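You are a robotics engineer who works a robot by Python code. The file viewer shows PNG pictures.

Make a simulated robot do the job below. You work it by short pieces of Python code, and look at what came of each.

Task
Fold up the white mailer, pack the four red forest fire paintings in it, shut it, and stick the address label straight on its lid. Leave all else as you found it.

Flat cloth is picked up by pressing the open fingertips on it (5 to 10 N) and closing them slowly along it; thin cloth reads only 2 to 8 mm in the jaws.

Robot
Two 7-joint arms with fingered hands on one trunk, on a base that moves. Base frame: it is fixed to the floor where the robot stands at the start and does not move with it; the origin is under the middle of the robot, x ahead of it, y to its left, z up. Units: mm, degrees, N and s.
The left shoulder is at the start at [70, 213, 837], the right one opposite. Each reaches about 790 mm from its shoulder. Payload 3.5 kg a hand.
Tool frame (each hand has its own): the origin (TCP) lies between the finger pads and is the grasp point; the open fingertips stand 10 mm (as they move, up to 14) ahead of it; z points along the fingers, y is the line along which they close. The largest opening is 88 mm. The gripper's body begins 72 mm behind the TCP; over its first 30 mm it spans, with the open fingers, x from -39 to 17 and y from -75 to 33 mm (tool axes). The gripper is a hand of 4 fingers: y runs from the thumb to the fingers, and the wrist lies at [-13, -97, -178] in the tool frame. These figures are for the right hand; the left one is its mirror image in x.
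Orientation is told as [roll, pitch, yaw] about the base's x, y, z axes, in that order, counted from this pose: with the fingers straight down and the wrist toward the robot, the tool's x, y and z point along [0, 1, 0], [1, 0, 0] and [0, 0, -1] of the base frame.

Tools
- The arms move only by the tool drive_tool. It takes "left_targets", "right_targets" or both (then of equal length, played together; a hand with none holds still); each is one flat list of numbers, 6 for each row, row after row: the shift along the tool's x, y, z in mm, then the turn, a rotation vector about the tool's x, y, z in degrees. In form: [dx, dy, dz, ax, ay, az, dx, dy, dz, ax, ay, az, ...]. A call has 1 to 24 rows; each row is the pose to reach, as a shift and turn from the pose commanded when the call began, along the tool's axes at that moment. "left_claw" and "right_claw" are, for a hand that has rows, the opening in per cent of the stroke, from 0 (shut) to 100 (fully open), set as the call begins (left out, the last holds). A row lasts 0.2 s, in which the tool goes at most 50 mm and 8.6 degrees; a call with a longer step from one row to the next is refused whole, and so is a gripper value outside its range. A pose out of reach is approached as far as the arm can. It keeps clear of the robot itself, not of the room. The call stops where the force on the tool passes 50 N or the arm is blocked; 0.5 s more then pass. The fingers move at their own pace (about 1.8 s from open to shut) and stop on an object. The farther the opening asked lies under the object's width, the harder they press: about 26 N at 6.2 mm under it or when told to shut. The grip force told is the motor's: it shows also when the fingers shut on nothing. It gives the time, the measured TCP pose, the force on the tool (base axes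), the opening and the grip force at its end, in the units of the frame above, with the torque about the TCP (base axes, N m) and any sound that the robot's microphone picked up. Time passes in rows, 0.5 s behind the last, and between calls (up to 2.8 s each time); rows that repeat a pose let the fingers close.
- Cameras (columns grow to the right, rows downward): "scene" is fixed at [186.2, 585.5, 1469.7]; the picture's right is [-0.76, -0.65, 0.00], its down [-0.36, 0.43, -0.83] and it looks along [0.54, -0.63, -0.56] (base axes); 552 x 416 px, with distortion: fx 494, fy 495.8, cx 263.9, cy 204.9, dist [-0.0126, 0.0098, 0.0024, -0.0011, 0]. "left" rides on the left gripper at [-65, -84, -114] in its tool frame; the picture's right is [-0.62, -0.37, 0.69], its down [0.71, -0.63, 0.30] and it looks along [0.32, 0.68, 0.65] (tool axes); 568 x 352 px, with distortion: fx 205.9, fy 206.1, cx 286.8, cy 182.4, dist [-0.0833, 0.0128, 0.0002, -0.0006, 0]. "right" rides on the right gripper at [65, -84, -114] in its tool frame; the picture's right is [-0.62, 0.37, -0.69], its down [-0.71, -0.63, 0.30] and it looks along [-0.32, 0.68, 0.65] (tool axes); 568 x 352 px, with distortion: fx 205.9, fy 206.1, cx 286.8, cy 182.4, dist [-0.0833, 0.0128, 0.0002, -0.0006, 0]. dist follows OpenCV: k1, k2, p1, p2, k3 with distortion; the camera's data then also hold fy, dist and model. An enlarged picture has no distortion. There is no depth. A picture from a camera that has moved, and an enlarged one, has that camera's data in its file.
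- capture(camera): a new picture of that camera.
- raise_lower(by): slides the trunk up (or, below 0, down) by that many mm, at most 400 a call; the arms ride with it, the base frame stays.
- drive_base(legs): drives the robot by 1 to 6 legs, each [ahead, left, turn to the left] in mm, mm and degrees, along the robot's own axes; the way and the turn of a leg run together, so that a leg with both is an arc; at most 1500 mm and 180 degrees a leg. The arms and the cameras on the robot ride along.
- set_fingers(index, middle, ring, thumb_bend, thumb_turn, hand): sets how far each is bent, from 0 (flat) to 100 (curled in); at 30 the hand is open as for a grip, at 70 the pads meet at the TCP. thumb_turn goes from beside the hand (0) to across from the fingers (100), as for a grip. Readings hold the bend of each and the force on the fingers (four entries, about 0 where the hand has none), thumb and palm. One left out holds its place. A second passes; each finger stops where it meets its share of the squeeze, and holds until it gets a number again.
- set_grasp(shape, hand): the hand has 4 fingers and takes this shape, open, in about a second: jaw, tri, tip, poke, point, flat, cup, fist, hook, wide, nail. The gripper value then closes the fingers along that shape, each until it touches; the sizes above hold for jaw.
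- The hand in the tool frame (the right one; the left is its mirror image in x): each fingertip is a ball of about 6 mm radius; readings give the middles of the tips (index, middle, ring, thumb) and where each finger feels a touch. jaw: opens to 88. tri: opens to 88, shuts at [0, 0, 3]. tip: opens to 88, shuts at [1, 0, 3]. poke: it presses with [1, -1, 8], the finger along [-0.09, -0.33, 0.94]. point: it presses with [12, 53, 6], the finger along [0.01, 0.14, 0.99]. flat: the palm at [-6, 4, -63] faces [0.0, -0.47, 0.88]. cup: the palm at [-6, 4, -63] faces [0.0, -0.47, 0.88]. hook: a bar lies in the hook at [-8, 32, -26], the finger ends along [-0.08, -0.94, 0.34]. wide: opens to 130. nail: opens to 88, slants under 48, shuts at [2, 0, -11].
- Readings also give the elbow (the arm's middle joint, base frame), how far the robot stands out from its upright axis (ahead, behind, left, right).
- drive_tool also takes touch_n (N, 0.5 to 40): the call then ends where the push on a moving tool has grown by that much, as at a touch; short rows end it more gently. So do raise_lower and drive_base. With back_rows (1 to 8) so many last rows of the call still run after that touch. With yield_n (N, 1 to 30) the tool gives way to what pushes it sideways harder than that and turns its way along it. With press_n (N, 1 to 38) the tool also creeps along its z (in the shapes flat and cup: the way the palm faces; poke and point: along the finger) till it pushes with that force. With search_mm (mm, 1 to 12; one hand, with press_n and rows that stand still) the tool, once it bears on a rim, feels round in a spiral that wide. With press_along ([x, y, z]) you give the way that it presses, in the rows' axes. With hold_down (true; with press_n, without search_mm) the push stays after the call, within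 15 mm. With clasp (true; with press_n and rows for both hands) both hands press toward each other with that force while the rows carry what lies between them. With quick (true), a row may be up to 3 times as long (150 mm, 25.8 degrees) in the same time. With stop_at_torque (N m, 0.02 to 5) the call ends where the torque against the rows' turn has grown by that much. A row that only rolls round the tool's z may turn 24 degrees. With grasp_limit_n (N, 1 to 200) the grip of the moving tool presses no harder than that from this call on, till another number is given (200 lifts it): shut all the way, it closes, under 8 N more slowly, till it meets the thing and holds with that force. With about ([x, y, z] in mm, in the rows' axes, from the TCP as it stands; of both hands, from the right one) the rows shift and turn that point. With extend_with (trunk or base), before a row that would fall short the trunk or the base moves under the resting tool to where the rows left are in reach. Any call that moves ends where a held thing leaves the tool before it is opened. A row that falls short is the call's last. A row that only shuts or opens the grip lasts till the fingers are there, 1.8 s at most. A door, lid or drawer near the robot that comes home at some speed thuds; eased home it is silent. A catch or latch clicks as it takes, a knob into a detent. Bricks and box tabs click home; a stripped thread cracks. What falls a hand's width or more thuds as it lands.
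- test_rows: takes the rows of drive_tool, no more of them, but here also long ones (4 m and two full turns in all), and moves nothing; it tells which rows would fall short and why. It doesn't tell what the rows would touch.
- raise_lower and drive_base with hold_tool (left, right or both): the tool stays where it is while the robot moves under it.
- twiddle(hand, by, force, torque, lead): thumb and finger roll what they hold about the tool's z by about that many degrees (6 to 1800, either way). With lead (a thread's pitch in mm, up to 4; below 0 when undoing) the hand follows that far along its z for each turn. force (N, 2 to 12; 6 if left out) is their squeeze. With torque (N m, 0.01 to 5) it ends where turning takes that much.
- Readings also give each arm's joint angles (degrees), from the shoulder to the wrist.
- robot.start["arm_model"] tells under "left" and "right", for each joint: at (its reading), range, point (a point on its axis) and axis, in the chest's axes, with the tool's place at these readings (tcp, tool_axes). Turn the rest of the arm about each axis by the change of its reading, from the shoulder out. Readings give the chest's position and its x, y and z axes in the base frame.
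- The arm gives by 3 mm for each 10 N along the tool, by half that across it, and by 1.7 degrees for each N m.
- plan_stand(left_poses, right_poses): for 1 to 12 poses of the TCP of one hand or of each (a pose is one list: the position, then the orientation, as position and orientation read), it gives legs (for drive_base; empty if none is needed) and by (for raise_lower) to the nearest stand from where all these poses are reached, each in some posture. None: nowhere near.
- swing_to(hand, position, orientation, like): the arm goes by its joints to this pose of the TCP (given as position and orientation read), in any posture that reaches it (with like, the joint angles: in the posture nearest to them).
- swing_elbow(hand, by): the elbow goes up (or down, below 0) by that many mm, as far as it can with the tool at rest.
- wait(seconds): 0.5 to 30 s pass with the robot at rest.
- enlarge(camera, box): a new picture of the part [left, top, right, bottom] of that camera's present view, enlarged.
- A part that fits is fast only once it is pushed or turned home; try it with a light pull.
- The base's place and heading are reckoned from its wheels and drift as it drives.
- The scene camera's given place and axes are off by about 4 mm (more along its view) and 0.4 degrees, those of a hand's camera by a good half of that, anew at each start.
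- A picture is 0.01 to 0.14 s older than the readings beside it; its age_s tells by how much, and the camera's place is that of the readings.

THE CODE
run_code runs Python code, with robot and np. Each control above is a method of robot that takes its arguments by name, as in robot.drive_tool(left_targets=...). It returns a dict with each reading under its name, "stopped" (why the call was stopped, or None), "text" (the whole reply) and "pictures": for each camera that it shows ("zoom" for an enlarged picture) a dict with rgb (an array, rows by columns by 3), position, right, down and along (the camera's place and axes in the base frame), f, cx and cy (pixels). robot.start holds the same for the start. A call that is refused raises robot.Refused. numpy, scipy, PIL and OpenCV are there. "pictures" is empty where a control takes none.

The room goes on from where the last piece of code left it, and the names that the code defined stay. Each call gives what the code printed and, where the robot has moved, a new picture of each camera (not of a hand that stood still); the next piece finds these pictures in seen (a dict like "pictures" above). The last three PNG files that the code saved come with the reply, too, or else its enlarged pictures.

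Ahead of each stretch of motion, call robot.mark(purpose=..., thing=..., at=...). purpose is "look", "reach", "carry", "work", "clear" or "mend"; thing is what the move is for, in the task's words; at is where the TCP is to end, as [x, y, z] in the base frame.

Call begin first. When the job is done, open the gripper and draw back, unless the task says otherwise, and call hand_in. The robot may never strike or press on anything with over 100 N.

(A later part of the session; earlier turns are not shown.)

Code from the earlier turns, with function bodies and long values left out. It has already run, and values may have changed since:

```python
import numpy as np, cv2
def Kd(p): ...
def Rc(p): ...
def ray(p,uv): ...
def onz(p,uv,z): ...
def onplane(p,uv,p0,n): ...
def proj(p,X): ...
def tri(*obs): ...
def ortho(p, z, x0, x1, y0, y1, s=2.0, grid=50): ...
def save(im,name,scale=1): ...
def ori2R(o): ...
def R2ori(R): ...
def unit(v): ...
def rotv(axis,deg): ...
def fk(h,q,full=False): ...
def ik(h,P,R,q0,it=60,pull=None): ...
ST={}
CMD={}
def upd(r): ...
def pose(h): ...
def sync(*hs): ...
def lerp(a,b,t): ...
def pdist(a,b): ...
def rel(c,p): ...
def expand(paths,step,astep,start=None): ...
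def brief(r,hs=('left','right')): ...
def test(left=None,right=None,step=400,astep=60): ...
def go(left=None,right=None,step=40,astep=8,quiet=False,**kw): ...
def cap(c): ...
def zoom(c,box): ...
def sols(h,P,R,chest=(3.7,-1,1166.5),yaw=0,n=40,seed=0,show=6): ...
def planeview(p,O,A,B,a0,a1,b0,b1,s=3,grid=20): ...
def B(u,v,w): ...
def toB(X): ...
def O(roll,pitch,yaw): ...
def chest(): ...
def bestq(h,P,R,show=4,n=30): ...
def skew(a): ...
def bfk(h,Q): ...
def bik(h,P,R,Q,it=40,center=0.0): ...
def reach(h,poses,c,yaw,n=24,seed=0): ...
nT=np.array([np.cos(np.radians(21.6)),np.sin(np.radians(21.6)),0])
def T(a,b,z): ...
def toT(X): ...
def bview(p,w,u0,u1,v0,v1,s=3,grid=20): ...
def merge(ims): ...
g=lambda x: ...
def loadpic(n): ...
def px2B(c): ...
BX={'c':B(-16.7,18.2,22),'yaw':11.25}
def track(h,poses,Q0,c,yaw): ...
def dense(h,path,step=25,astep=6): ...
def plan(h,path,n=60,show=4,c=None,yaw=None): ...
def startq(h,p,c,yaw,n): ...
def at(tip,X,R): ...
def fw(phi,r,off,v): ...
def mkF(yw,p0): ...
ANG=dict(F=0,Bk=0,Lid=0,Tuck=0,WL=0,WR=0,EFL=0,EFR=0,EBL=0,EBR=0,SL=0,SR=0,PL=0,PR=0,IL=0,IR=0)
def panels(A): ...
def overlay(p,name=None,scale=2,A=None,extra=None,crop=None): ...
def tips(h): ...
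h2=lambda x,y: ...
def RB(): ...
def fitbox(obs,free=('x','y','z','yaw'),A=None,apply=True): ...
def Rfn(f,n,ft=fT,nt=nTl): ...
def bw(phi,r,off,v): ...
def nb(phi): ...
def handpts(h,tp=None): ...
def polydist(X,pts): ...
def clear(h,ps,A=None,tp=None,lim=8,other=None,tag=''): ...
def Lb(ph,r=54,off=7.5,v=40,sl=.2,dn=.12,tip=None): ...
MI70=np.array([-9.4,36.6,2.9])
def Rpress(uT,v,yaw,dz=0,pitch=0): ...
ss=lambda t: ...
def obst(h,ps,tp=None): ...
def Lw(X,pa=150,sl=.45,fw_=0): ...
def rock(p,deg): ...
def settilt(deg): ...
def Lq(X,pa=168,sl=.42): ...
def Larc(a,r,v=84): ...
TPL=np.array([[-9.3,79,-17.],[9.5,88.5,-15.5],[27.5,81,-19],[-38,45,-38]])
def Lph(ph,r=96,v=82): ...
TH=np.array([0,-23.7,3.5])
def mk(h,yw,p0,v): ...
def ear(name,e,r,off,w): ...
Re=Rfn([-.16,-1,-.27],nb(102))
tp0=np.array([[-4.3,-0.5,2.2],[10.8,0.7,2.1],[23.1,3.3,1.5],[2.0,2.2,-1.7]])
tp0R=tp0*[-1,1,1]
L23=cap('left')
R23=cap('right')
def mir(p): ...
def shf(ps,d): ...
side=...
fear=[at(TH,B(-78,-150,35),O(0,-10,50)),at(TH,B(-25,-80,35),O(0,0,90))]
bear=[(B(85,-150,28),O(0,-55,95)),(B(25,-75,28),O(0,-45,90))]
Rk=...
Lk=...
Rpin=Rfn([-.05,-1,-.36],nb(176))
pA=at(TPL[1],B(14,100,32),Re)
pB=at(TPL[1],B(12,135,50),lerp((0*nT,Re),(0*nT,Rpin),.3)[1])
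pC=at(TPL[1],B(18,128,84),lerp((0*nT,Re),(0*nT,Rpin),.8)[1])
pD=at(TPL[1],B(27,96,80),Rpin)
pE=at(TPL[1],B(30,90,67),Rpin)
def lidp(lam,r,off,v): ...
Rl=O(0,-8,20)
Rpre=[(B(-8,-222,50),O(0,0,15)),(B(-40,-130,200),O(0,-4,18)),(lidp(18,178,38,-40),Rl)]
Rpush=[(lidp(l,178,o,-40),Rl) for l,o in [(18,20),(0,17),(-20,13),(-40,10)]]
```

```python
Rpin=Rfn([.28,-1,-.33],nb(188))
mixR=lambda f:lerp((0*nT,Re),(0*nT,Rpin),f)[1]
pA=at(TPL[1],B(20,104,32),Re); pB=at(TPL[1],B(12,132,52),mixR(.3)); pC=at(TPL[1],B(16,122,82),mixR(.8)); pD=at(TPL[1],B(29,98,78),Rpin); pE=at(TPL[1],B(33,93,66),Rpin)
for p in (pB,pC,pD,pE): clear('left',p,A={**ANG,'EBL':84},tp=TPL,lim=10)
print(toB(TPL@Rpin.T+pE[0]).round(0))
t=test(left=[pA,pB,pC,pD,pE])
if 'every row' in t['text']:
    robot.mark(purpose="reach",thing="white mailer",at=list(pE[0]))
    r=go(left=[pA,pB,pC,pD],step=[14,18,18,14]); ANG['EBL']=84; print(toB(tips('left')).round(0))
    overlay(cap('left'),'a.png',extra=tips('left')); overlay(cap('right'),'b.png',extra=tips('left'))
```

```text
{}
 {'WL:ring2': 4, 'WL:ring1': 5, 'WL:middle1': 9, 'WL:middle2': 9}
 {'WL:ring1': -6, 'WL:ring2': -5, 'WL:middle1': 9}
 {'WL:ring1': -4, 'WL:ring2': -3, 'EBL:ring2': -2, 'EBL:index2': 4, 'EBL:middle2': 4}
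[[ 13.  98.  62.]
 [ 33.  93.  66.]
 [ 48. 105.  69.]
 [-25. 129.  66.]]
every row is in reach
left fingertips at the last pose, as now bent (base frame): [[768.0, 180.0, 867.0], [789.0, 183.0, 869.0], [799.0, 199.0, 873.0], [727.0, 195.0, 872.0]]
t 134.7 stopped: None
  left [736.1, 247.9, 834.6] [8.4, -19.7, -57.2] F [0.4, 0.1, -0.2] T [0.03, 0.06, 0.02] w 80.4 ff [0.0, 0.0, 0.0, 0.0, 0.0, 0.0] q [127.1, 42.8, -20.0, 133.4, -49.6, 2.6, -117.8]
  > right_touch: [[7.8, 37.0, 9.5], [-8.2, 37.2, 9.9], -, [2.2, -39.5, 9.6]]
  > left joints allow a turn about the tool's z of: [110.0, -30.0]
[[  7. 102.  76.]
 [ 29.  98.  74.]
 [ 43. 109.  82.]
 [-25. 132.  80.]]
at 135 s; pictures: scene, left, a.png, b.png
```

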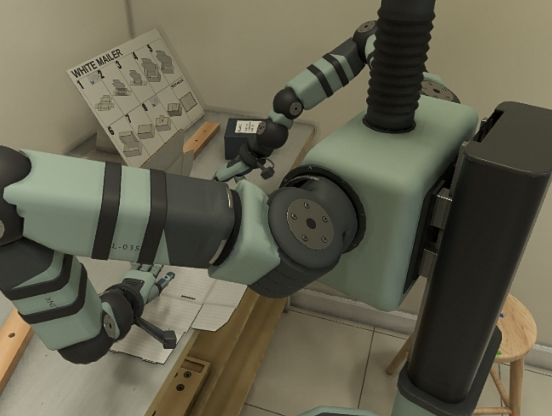

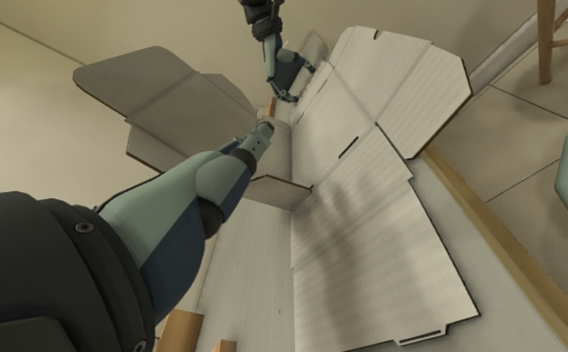

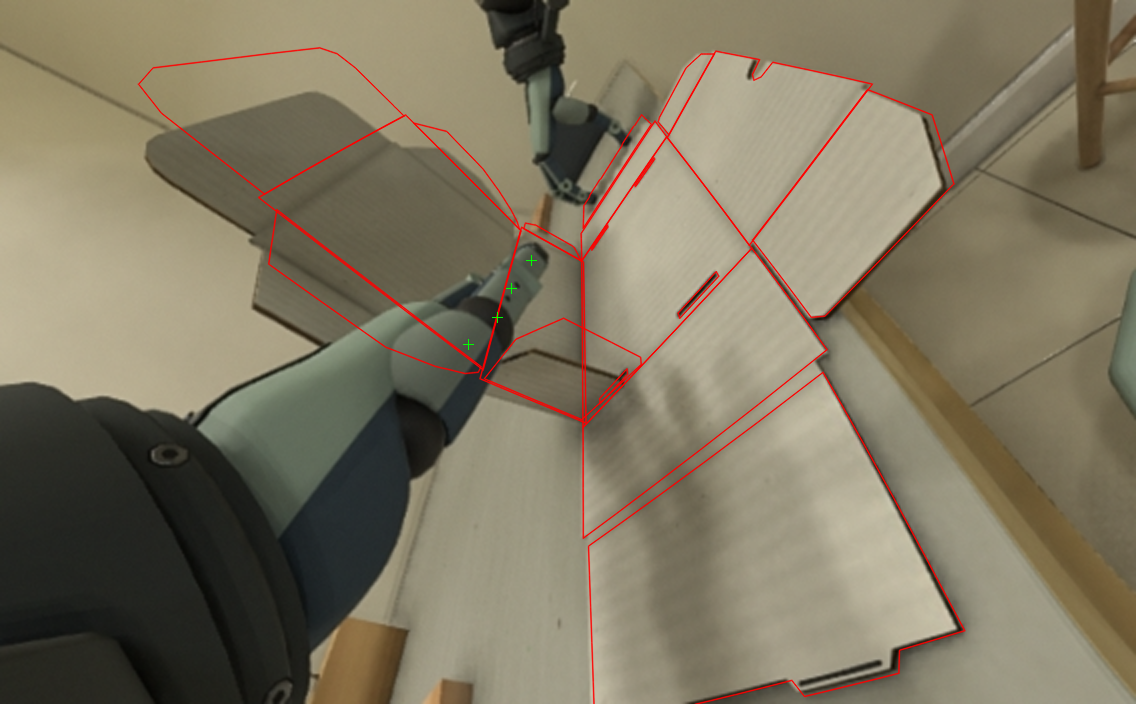

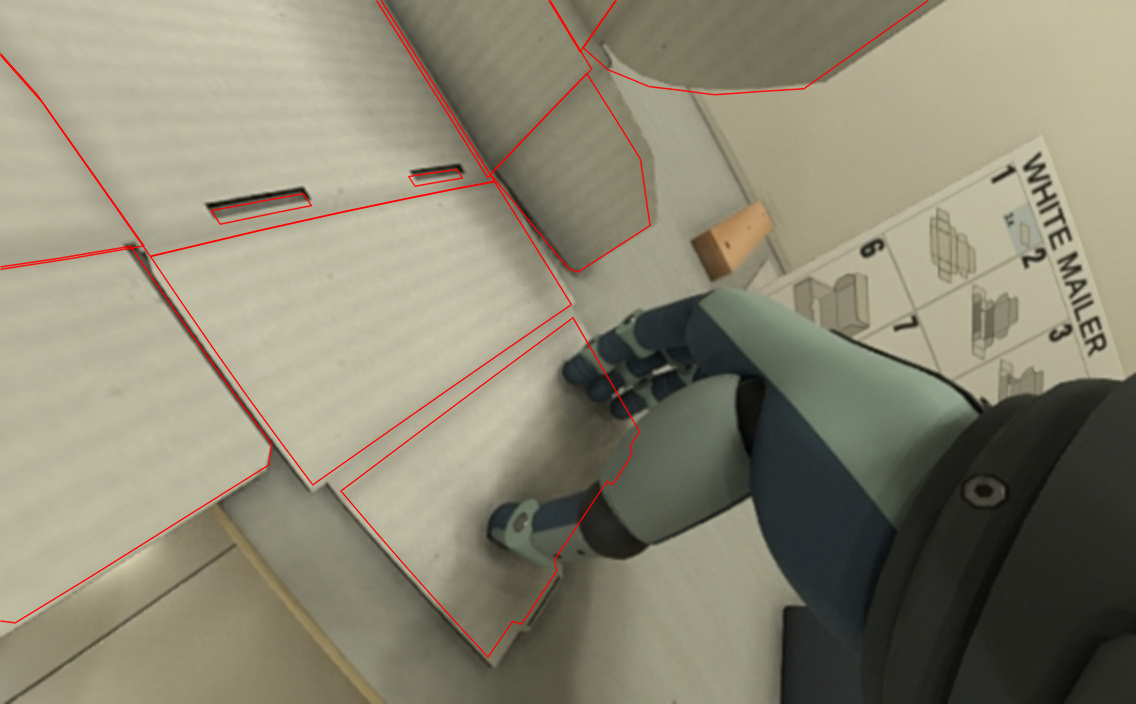

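```python
L24=cap('left'); R24=cap('right')
obs=[(L24,'floor',(-35,101),h2(697,295)),(L24,'IL',(-60.5,249),h2(961,628)),(L24,'SL',(-67.5,176.3),h2(826,351)),(L24,'EBL',(118,166,-1.3),h2(534,351)),(L24,'EBL',(71,165,-1.3),h2(624,380)),(L24,'Lid',(265,96.8),h2(250,240)),(L24,'Lid',(265,-96.8),h2(396,143)),(L24,'WL',(238,156),h2(254,304)),(L24,'F',(-135,10),h2(773,62)),
(R24,'floor',(-35,-101),h2(259,203)),(R24,'floor',(35,-101),h2(437,173)),(R24,'IR',(-60.5,-249),h2(493,662)),(R24,'EBR',(118,-166),h2(656,222)),(R24,'Bk',(135.5,-104.5),h2(603,46)),(R24,'WR',(192,-156),h2(824,82))]
d=fitbox(obs,('x','y','yaw','Bk','Lid','WL','WR','EBL','EBR','F'))
for u,v,w in [(33,100,66),(33,104,62),(30,106,60)]:
    p=at(TPL[1],B(u,v,w),Rpin); clear('left',p,tp=TPL,lim=9,tag=(u,v,w))
```

```text
{'x': 794.6, 'y': 86.4, 'yaw': 22.4, 'Bk': 81.3, 'Lid': 20.8, 'WL': 24.0, 'WR': -17.8, 'EBL': 70.1, 'EBR': -17.3, 'F': 5.9} res [0.4 0.9 0.3 0.9 0.7 1.3 2.9 1.3 0.3 1.5 1.  2.7 2.3 8.5 3.5]
(33, 100, 66) {'EBL:ring2': -4, 'EBL:middle2': 6, 'WL:ring1': 7, 'WL:ring2': 7, 'EBL:index2': 7}
(33, 104, 62) {'EBL:ring2': -5, 'EBL:middle2': 1, 'EBL:index2': 3}
(30, 106, 60) {'EBL:ring2': -4, 'EBL:middle2': 0, 'EBL:index2': 4}
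at 135 s; pictures: none, as the robot has not moved
```

```python
ANG.update(WR=-8,Bk=83,Lid=19)
pE=at(TPL[1],B(29,103,61),Rpin); sync('left')
robot.mark(purpose="work",thing="white mailer",at=list(pE[0]))
r=go(left=[at(TPL[1],B(29,103,70),Rpin),pE],step=6,quiet=True)
r=go(left=[pE]*4,press_n=7,hold_down=True,press_along=list(pE[1].T@np.array([0,0,-1.]))); print(toB(tips('left')).round(0))
ANG['Bk']=90; sync('right')
Rpre=[(B(-8,-222,50),O(0,0,15)),(B(-45,-130,205),O(0,-4,18)),(lidp(19,180,44,-40),Rl)]
robot.mark(purpose="reach",thing="white mailer",at=list(Rpre[-1][0]))
r=go(right=Rpre,step=[20,40,30],right_claw=0); brief(r,('left',))
```

```text
t 137.2 stopped: None
  left [734.5, 253.7, 813.9] [8.2, -19.7, -57.2] F [0.3, 0.0, 0.7] T [0.0, 0.02, -0.02] w 80.4 ff [0.0, 0.1, 0.4, 0.1, 0.1, 0.0] q [121.8, 44.9, -17.6, 130.1, -50.2, 2.1, -119.5]
  > left_mean force: [-0.21, -0.16, 1.78]
  > left_touch: [-, -, [32.1, 64.6, -27.1], -]
  > right_mean force: [-0.63, -0.5, 25.19]
  > right_touch: [[8.0, 37.1, 10.3], [-7.8, 36.9, 10.3], -, [2.0, -39.6, 8.5]]
  > left joints allow a turn about the tool's z of: [110.0, -50.0]
[[  8. 107.  55.]
 [ 29. 103.  56.]
 [ 45. 117.  55.]
 [-24. 138.  59.]]
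t 138.3 stopped: stopped in row 4 (right hand): the held thing left the tool; the commanded pose is now the measured one
  right [871.7, -121.7, 822.6] [0.1, 0.6, 36.6] F [-0.3, -0.4, -0.7] T [-0.02, 0.0, 0.0] w 16.1 ff [0.0, 0.2, 0.0, 0.0, 0.0, 0.0] q [110.3, 53.1, 46.9, 119.8, 27.8, 19.0, -66.6]
  > right joints allow a turn about the tool's z of: [260.0, -170.0]
  > stopped in row 4 (right hand): the held thing left the tool; the commanded pose is now the measured one
t 138.3 stopped: stopped in row 4 (right hand): the held thing left the tool; the commanded pose is now the measured one
  left [735.2, 253.4, 809.3] [8.2, -19.6, -57.2] F [-1.0, 0.1, 0.3] T [0.01, 0.0, 0.02] w 80.4 ff [0.1, 0.1, 0.2, 0.1, 0.1, 0.0] q [120.8, 45.3, -17.2, 129.7, -50.4, 2.1, -120.1]
  > right joints allow a turn about the tool's z of: [260.0, -170.0]
  > stopped in row 4 (right hand): the held thing left the tool; the commanded pose is now the measured one
at 138 s; pictures: scene, right, left
```

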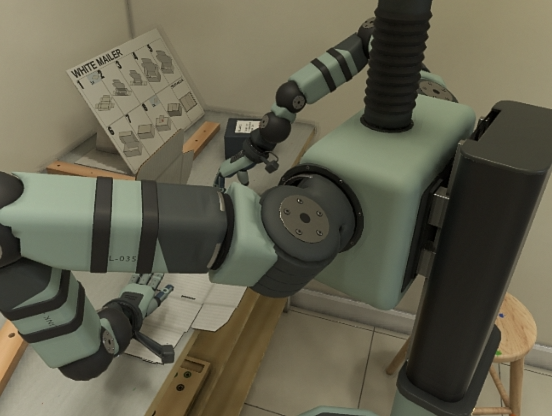

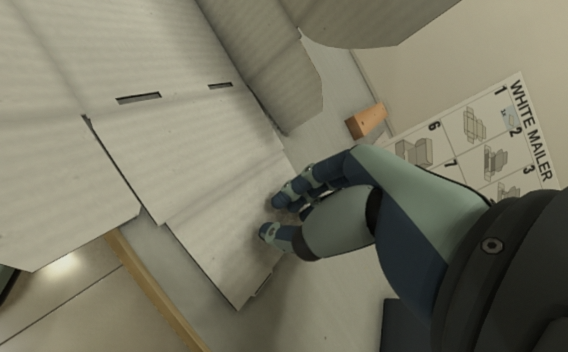

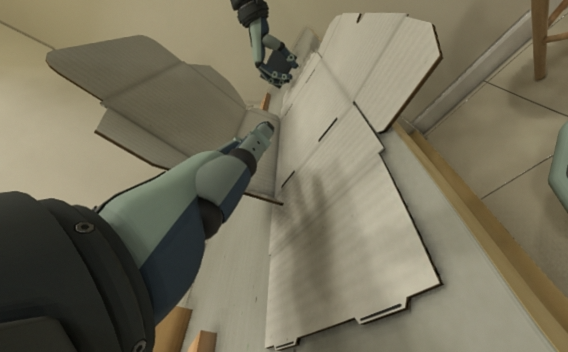

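```python
overlay(cap('left'),'a.png',extra=tips('left')); overlay(cap('right'),'b.png',extra=tips('left'))
```

```text
at 139 s; pictures: a.png, b.png
```

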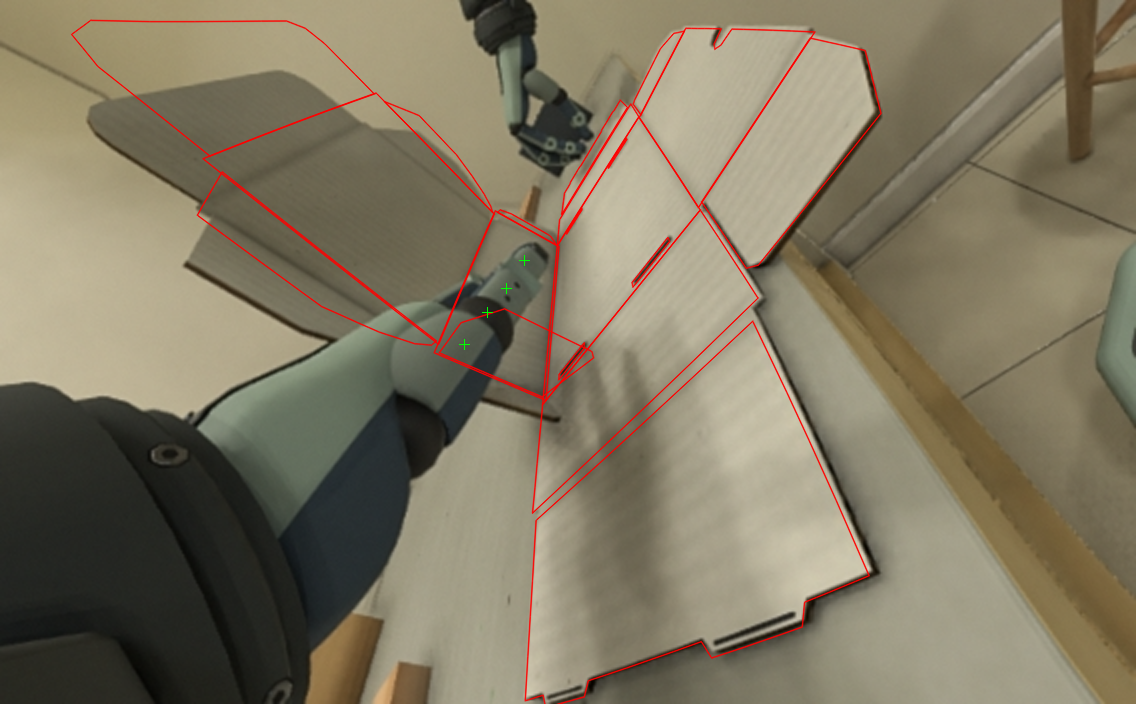

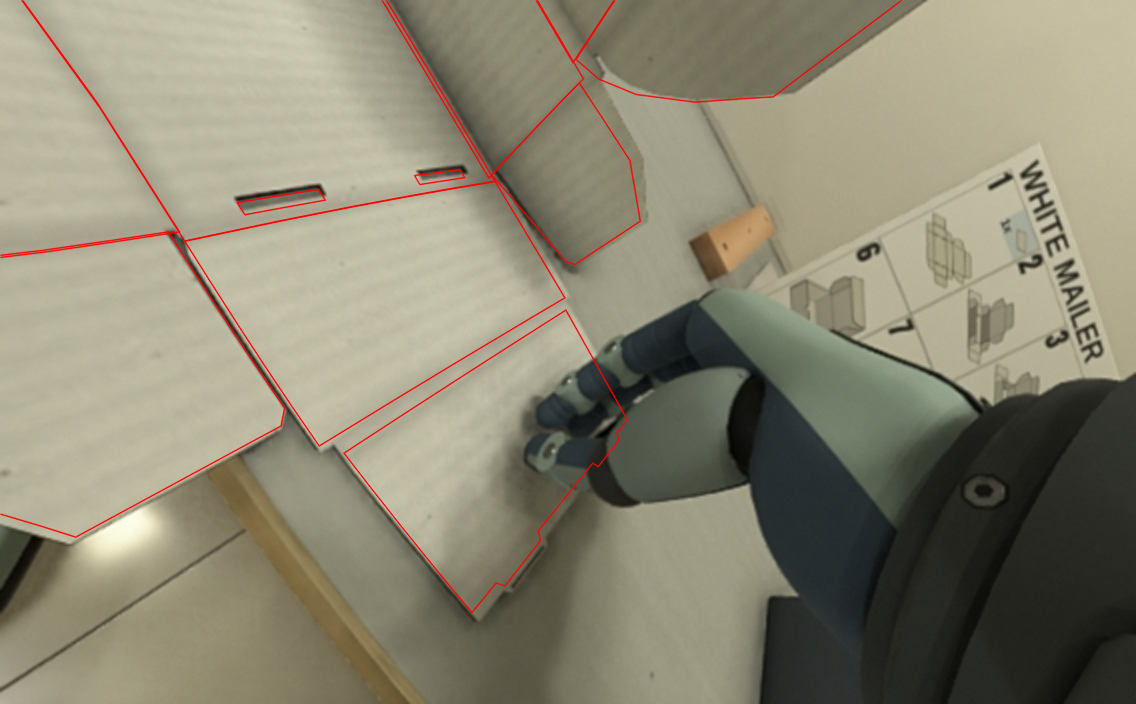

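```python
r=upd(robot.wait(seconds=0.5)); sync(); ANG.update(Bk=82,Lid=20,EBL=55)
l0=CMD['left']; pL=[(l0[0]+RB()@np.array([-6,0,30]),l0[1]),at(TPL[1],B(5,110,115),Rfn([.15,-1,-.7],nb(182)))]
pR=[(CMD['right'][0]+[0,0,25],CMD['right'][1]),(B(-50,-200,75),O(0,-15,35))]
for p in pL: clear('left',p,tp=TPL,lim=10)
t=test(left=pL,right=pR)
if 'every row' in t['text']:
    robot.mark(purpose="mend",thing="white mailer",at=list(pL[-1][0]))
    r=go(left=pL,right=pR,step=[15,25],right_claw=40)
    x,y,hd=ST['robot x, y, heading']; cur=toT([x,y,0]); print(cur,hd)
    d=T(322,-160,0)-np.array([x,y,0]); th=21.0-hd; dl=rotv([0,0,1],-(hd+th/2))@d; print(dl,th)
    robot.mark(purpose="reach",thing="white mailer",at=list(pL[-1][0]))
    r=upd(robot.drive_base(legs=[[float(dl[0]),float(dl[1]),float(th)]],hold_tool='both')); print(r['stopped'],ST['robot x, y, heading'])
    r=upd(robot.raise_lower(by=float(1200-chest()[0][2]),hold_tool='both')); print(r['stopped'])
    r=upd(robot.set_grasp(shape='jaw',hand='left')); sync(); brief(r); print(toT(chest()[0]))
```

```text
{}
 {}
every row is in reach
left fingertips at the last pose, as now bent (base frame): [[735.0, 189.0, 919.0], [756.0, 190.0, 916.0], [768.0, 207.0, 917.0], [698.0, 206.0, 936.0]]
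right fingertips at the last pose, as now bent (base frame): [[821.0, -111.0, 875.0], [833.0, -119.0, 876.0], [845.0, -126.0, 878.0], [821.0, -121.0, 873.0]]
  off right 3.2 0.1
t 142.0 stopped: None
  left [706.4, 263.0, 895.1] [2.1, -2.8, -60.4] F [0.3, 0.1, -0.1] T [0.01, 0.02, -0.01] w 80.4 ff [0.0, 0.0, 0.0, 0.0, 0.0, 0.0] q [149.7, 20.8, -29.5, 140.8, -38.8, -7.6, -97.6]
  right [822.5, -119.5, 876.4] [0.0, -15.0, 57.5] F [0.1, 0.0, -1.1] T [-0.01, 0.03, 0.0] w 35.1 ff [0.0, 0.0, 0.0, 0.1, 0.0, 0.0] q [116.3, 74.3, 44.1, 130.2, 17.6, 3.9, -96.7]
  > left joints allow a turn about the tool's z of: [110.0, -10.0]
  > right joints allow a turn about the tool's z of: [40.0, -140.0]
[ 372.20867714 -126.39505791    0.        ] 4.8
[-44.54785931 -40.81288551   0.        ] 16.2
None [356.6, -28.5, 21.2]
None
t 147.9 stopped: None
  left [705.5, 264.1, 894.4] [1.7, -3.1, -60.3] F [0.3, -0.1, -0.2] T [-0.02, -0.03, -0.02] w 83.6 ff [0.0, 0.0, 0.0, 0.0, 0.1, 0.0] q [123.1, 13.8, -6.5, 110.8, -39.0, -11.6, -89.1]
  right [823.8, -115.4, 876.7] [0.0, -15.0, 57.8] F [-1.0, 0.1, -0.3] T [0.04, 0.03, 0.01] w 35.1 ff [0.0, 0.0, 0.0, 0.0, 0.0, 0.1] q [108.8, 85.2, 31.8, 126.9, 2.3, 11.1, -108.3]
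[ 324.48756538 -158.91113843 1201.2       ]
at 148 s; pictures: scene, right, left
```

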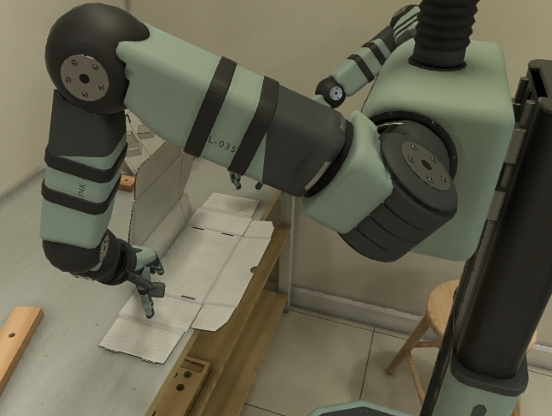

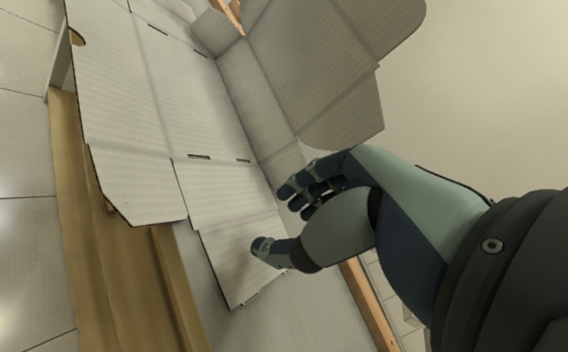

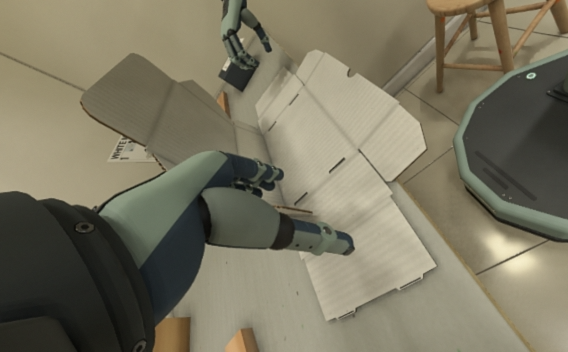

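```python
import inspect
print(ANG,BX)
pS,pL,pR=cap('scene'),cap('left'),cap('right')
overlay(pS,'oS'); overlay(pL,'oL'); overlay(pR,'oR')
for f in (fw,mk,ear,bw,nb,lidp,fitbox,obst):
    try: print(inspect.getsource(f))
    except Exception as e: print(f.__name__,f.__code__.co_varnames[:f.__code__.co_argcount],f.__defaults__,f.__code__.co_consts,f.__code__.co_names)
```

```text
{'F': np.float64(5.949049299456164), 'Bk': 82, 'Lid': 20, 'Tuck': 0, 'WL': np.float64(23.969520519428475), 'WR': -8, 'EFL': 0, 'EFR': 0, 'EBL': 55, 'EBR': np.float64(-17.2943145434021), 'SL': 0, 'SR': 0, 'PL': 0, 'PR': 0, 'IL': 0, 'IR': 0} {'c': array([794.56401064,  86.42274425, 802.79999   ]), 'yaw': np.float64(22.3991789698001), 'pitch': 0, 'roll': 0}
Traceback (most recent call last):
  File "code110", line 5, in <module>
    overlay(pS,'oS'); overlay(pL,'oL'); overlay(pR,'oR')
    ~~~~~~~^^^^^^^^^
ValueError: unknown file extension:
at 148 s; pictures: none, as the robot has not moved
```

```python
overlay(pS,'oS.png'); overlay(pL,'oL.png'); overlay(pR,'oR.png')
```

```text
at 148 s; pictures: oS.png, oL.png, oR.png
```

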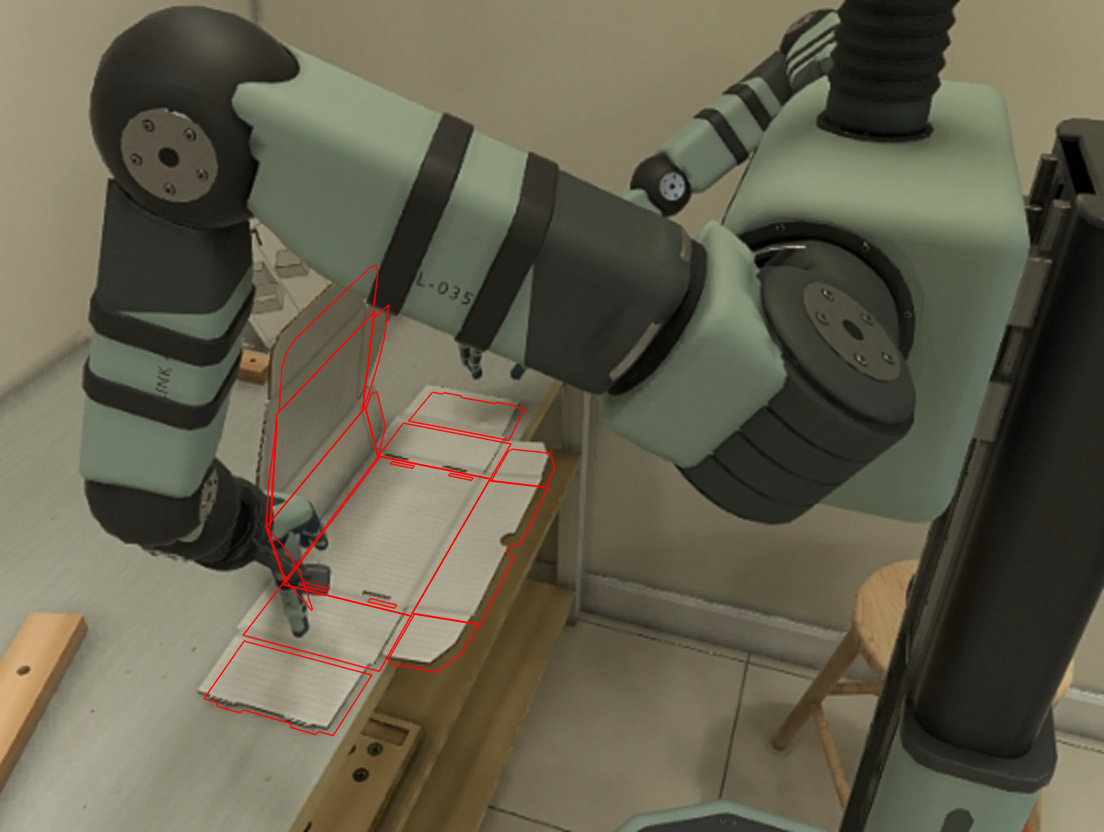

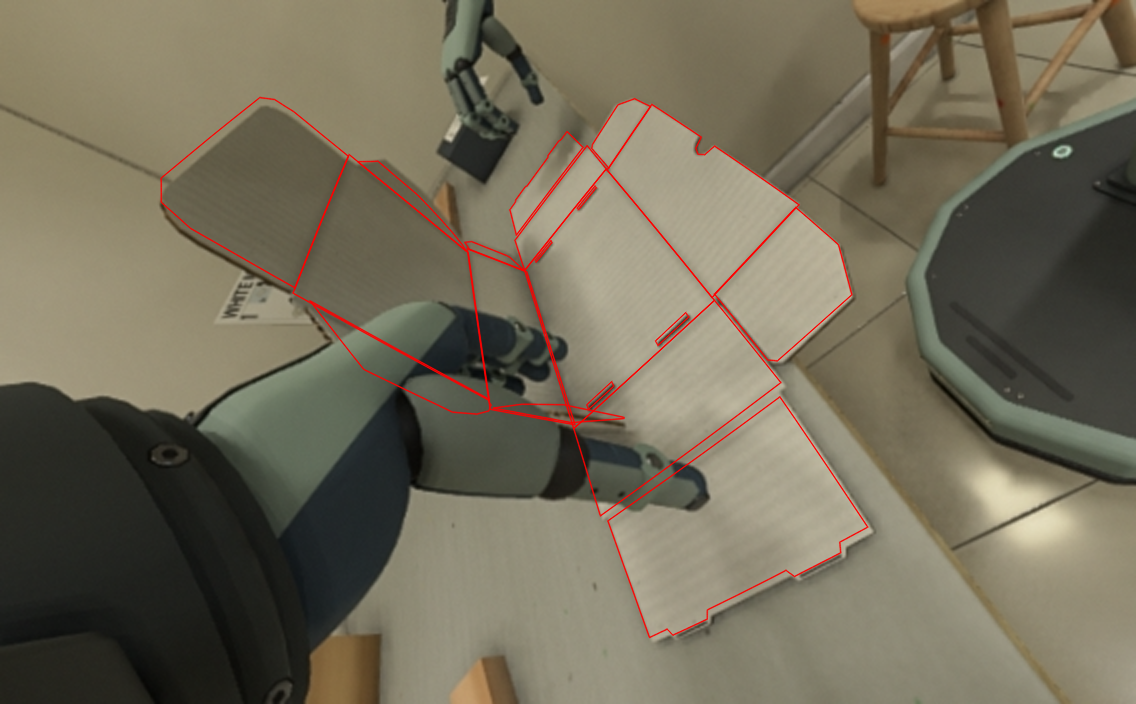

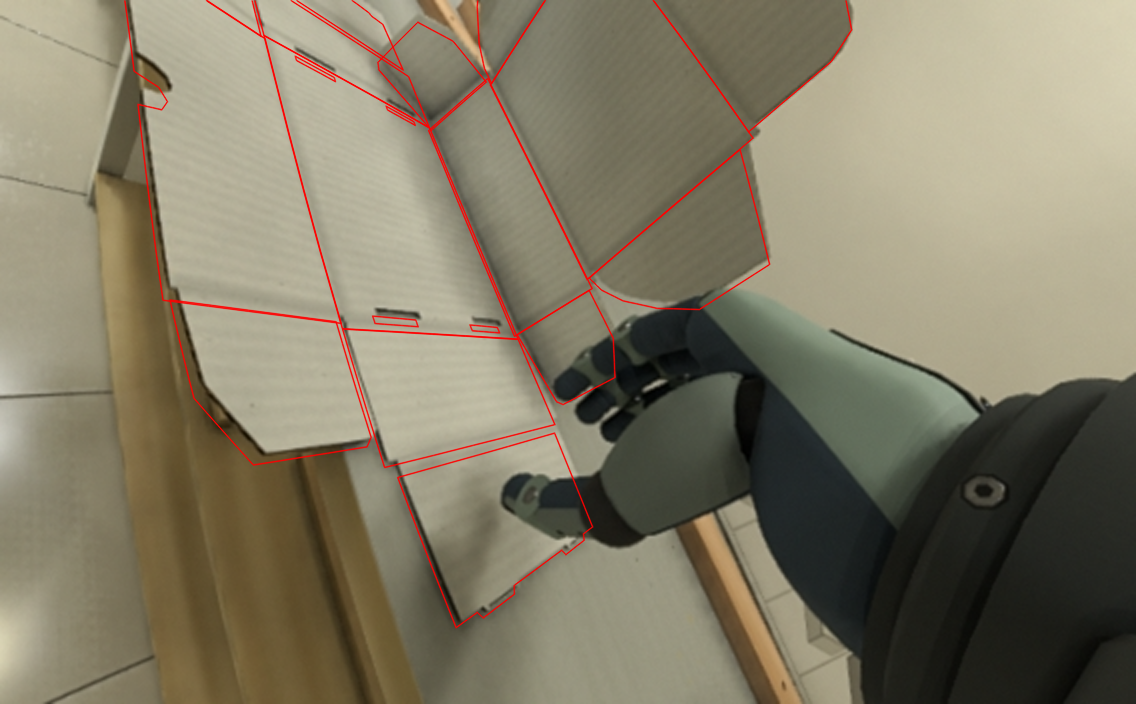

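```python
save(bview(pL,0,-150,90,-270,270,2.2),'a.png'); save(bview(pR,0,-150,90,-270,270,2.2),'b.png')
print(ST['left_fingertips'],ST['right_fingertips'],ST['left_joint angles'],ST['right_joint angles'])
```

```text
[[-4.3, 50.6, 2.4], [8.8, 52.6, 3.2], [24.1, 52.6, 0.3], [-8.5, -42.8, 2.4]] [[4.5, 24.2, 3.0], [-10.5, 24.6, 2.9], [-23.5, 23.7, 0.4], [-0.2, -24.9, 2.1]] [123.1, 13.8, -6.5, 110.8, -39.0, -11.6, -89.1] [108.8, 85.2, 31.8, 126.9, 2.3, 11.1, -108.3]
at 148 s; pictures: a.png, b.png
```

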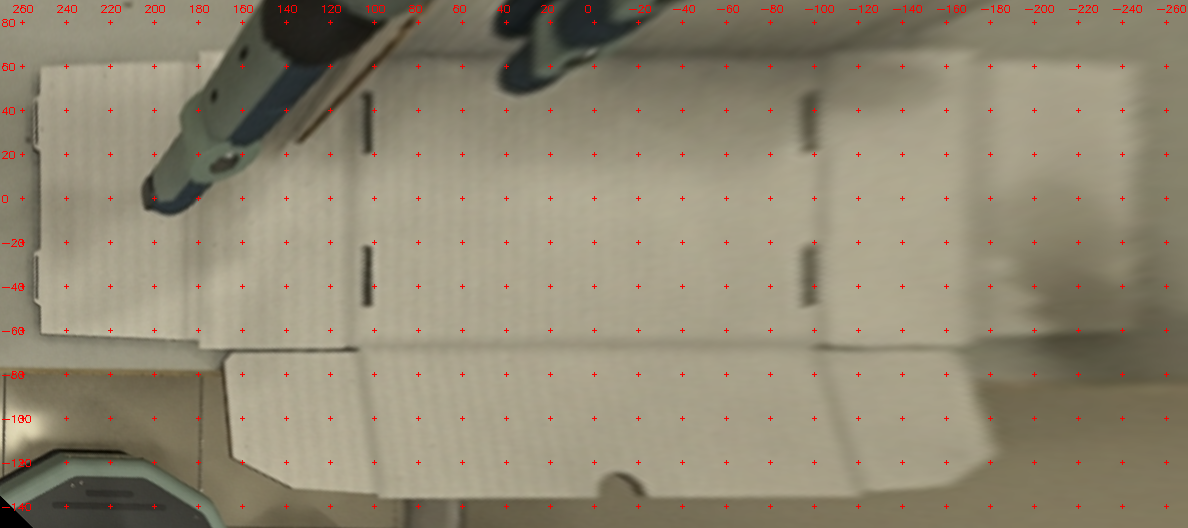

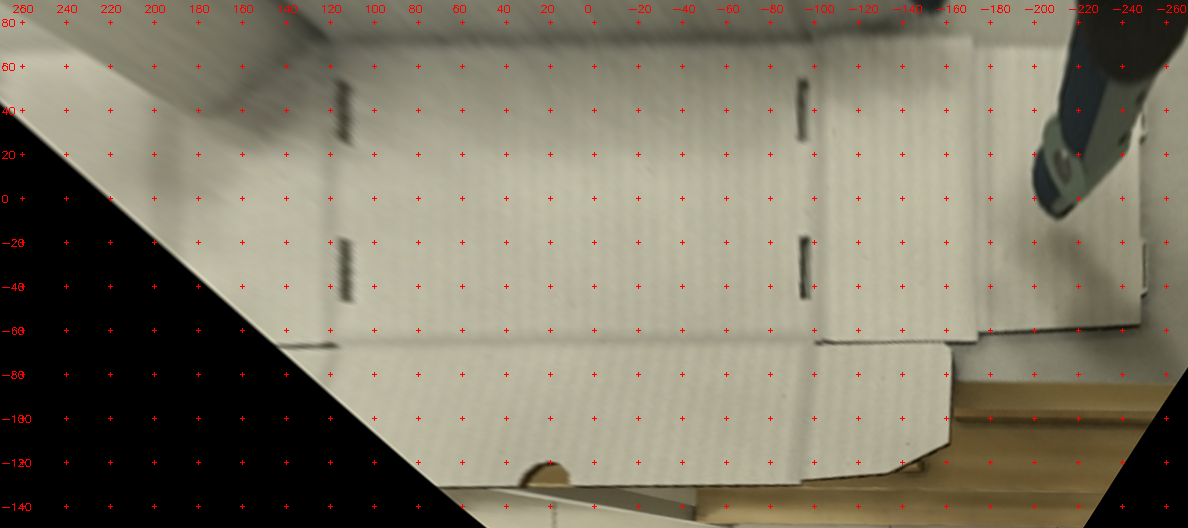

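```python
BX['c']=B(1.5,3.5,0); ANG['EBL']=52
sync()
print(toB(pose('left')[0]),toB(pose('right')[0]),R2ori(RB().T@pose('left')[1]),R2ori(RB().T@pose('right')[1]))
Lh=(B(8,35,9),O(0,0,-45))
Lp=[(B(-10,120,95),O(0,0,-62)),(B(4,45,70),O(0,0,-45)),(B(8,35,14),O(0,0,-45))]
for p in dense('left',[CMD['left']]+Lp,30,10): clear('left',p,tp=tp0,lim=14,tag=str(toB(p[0]).round()))
Rp=mk('right',55,-55,-70)
tp40=np.array(ST['right_fingertips'])
for p,ph in zip(Rp,[6,6,6,25,50,90,135]):
    clear('right',p,A={**ANG,'F':ph},tp=tp40,lim=10,other=(Lh,tp0),tag='R%d'%ph); clear('left',Lh,A={**ANG,'F':ph},tp=tp0,lim=12,tag='   L')
t=test(left=Lp+[Lh]*8,right=[(B(-120,-150,70),O(0,-35,45))]+[Rp[0]]*3+Rp)
```

```text
[-16.13907935 194.71024836  91.60001   ] [ -51.37581761 -201.23610189   73.90001   ] [  1.7         -3.1        -82.69917897] [-3.18055468e-15 -1.50000000e+01  3.54008210e+01]
[-16. 195.  92.] {}
[-14. 170.  93.] {'WL:palm': 9, 'WL:ring1': 10}
[-12. 145.  94.] {'WL:palm': 9, 'WL:ring1': 11}
[-10. 120.  95.] {'WL:palm': 13}
[-5. 95. 87.] {}
[-1. 70. 78.] {'Lid:palm': 14}
[ 4. 45. 70.] {'Lid:palm': 11, 'Lid:ring1': 13}
[ 6. 40. 42.] {}
[ 8. 35. 14.] {'floor:index2': 6, 'floor:middle2': 6, 'floor:ring2': 7, 'table:index2': 8, 'floor:thumb2': 10}
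R6 {}
   L {'floor:index2': 1, 'floor:middle2': 1, 'floor:ring2': 2, 'table:index2': 3, 'floor:thumb2': 5}
R6 {}
   L {'floor:index2': 1, 'floor:middle2': 1, 'floor:ring2': 2, 'table:index2': 3, 'floor:thumb2': 5}
R6 {'F:thumb2': -4, 'F:thumb1': -1, 'EFR:thumb1': 2, 'EFR:thumb2': 4}
   L {'floor:index2': 1, 'floor:middle2': 1, 'floor:ring2': 2, 'table:index2': 3, 'floor:thumb2': 5}
R25 {'F:thumb2': -3, 'F:thumb1': 6, 'EFR:thumb2': 9, 'EFR:thumb1': 9}
   L {'floor:index2': 1, 'floor:middle2': 1, 'floor:ring2': 2, 'table:index2': 3, 'floor:thumb2': 5}
R50 {'F:thumb2': -3}
   L {'floor:index2': 1, 'floor:middle2': 1, 'floor:ring2': 2, 'table:index2': 3, 'floor:thumb2': 5}
R90 {'F:thumb2': 1, 'F:index2': 8}
   L {'floor:index2': 1, 'floor:middle2': 1, 'floor:ring2': 2, 'table:index2': 3, 'floor:thumb2': 5}
R135 {'F:thumb2': 1, 'F:index2': 3, 'hand:middle1/palm': 14}
   L {'floor:index2': 1, 'floor:middle2': 1, 'floor:ring2': 2, 'table:index2': 3, 'floor:thumb2': 5, 'F:thumb1': 9, 'F:thumb2': 12}
every row is in reach
left fingertips at the last pose, as now bent (base frame): [[833.0, 103.0, 811.0], [841.0, 115.0, 810.0], [846.0, 129.0, 813.0], [745.0, 136.0, 809.0]]
right fingertips at the last pose, as now bent (base frame): [[796.0, 61.0, 846.0], [810.0, 58.0, 846.0], [823.0, 55.0, 849.0], [790.0, 13.0, 847.0]]
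at 148 s; pictures: scene
```

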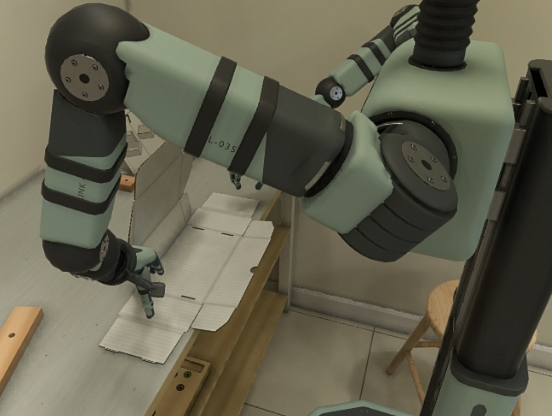

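```python
robot.mark(purpose='reach',thing='white mailer',at=[float(x) for x in B(8,43,9)])
Lh=(B(8,43,9),O(0,0,-45))
Lp=[(B(-24,120,97),O(0,0,-62)),(B(0,52,70),O(0,0,-46)),(B(8,43,13),O(0,0,-45))]
r=go(left=Lp,right=[(B(-115,-160,62),O(0,-33,45)),(B(-148,-105,36),O(0,-47,53)),Rp[0]],left_claw=0,step=30,astep=7)
print(ST['left_fingertips'])
r=go(left=[CMD['left']]*5,press_n=25,hold_down=True)
print(toB(pose('left')[0]),toB(tips('left')).round(1))
```

```text
t 150.8 stopped: None
  left [786.0, 134.2, 817.1] [-0.1, -0.1, -22.8] F [-0.3, 0.3, -0.1] T [-0.04, 0.02, 0.0] w 6.2 ff [0.0, 0.0, 0.1, 0.1, 0.0, 0.0] q [110.5, -10.6, 14.5, 103.8, -9.8, 25.4, -33.5]
  right [686.2, -19.3, 842.2] [0.0, -49.7, 77.4] F [0.4, 0.5, -0.1] T [-0.01, 0.02, 0.0] w 35.1 ff [0.1, 0.0, 0.0, 0.0, 0.1, 0.1] q [58.6, 54.9, 30.3, 114.5, -66.9, -14.7, -135.1]
  > left joints allow a turn about the tool's z of: [160.0, -90.0]
  > right joints allow a turn about the tool's z of: [120.0, -70.0]
[[-5.0, 7.3, 4.1], [8.6, 10.0, 4.0], [23.7, 8.7, 0.0], [0.0, -12.6, 3.5]]
t 152.4 stopped: None
  left [788.9, 132.1, 811.2] [0.0, -0.8, -22.5] F [-0.1, 0.3, 19.0] T [0.0, 0.02, -0.02] w 0.0 ff [0.0, 0.0, 0.0, 0.0, 0.0, 0.1] q [109.0, -10.7, 14.2, 102.1, -10.0, 25.6, -33.6]
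  > left_mean force: [-3.8, 1.19, 17.93]
  > right_mean force: [-0.03, 0.05, -0.26]
  > left joints allow a turn about the tool's z of: [150.0, -90.0]
[10.66897439 40.88928667  8.40001   ] [[ 5.9 38.3  5.9]
 [17.  47.9  6. ]
 [29.2 54.9  7.9]
 [13.5 41.5  8.3]]
at 152 s; pictures: scene, right, left
```

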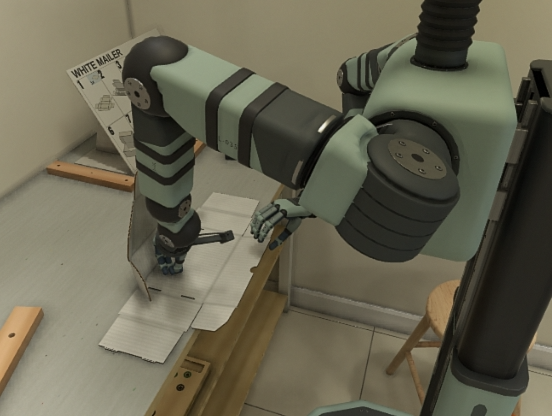

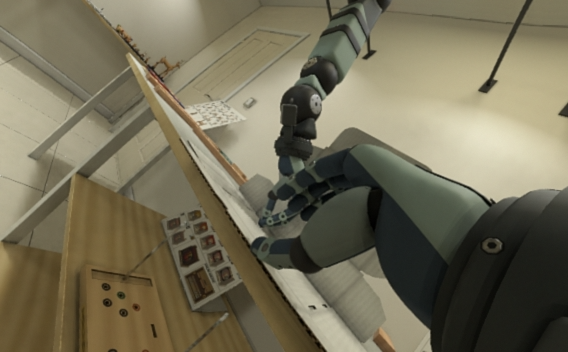

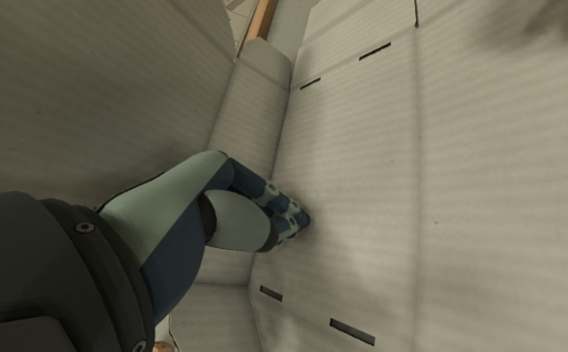

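```python
robot.mark(purpose='work',thing='white mailer',at=[float(x) for x in Rp[-1][0]])
arc=[at(TH,fw(ph,55,o,-70),O(0,pi,55)) for ph,o,pi in [(12,15,-53),(25,14,-50),(38,12,-41),(50,10,-32),(70,9,-19),(90,8,-8),(110,7.5,-3),(130,7,0)]]
r=go(right=Rp[1:3]+arc,step=22,astep=7)
print(toB(tips('right')).round(1),toB(pose('left')[0]),ST['left_contact_force'])
```

```text
t 155.9 stopped: None
  right [790.3, 34.6, 853.8] [-0.3, 0.1, 77.2] F [-3.1, -1.3, 1.2] T [-0.04, 0.02, -0.11] w 35.4 ff [0.0, 0.0, 0.0, 0.0, 3.6, 0.0] q [106.9, 34.8, 35.4, 117.0, 7.5, 14.8, -80.0]
  > left_touch: [[-5.1, -1.4, 2.1], [7.4, -0.6, 4.2], -, -]
  > right_touch: [-, -, -, [-4.0, -25.9, 9.5]]
  > right joints allow a turn about the tool's z of: [90.0, -140.0]
[[-14.9 -27.4  47.9]
 [ -2.4 -35.8  48.1]
 [  7.7 -44.   50.7]
 [-40.6 -69.8  47.8]] [11.83339669 42.13993479  9.10001   ] [1.3, 0.9, 23.7]
at 156 s; pictures: scene, right
```

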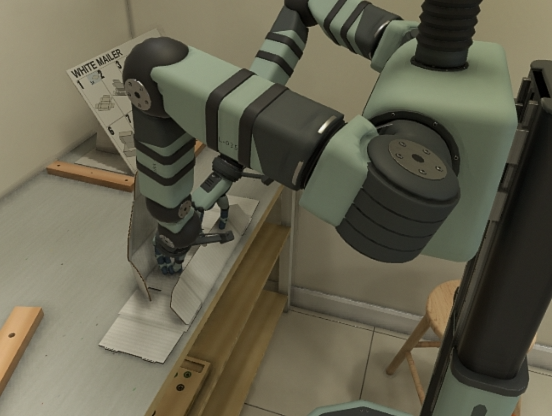

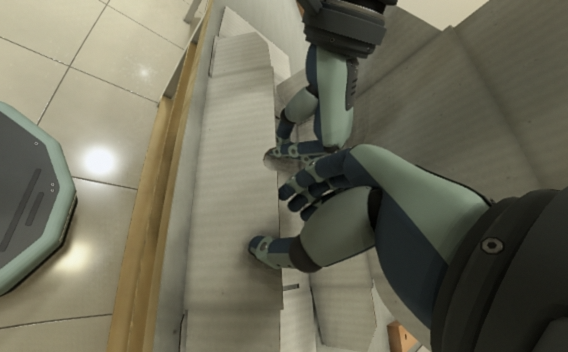

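```python
pS,pL,pR=cap('scene'),cap('left'),cap('right')
ANG['F']=122
overlay(pS,'oS.png',scale=3,crop=(60,150,330,416)); overlay(pL,'oL.png'); overlay(pR,'oR.png')
```

```text
at 156 s; pictures: oS.png, oL.png, oR.png
```

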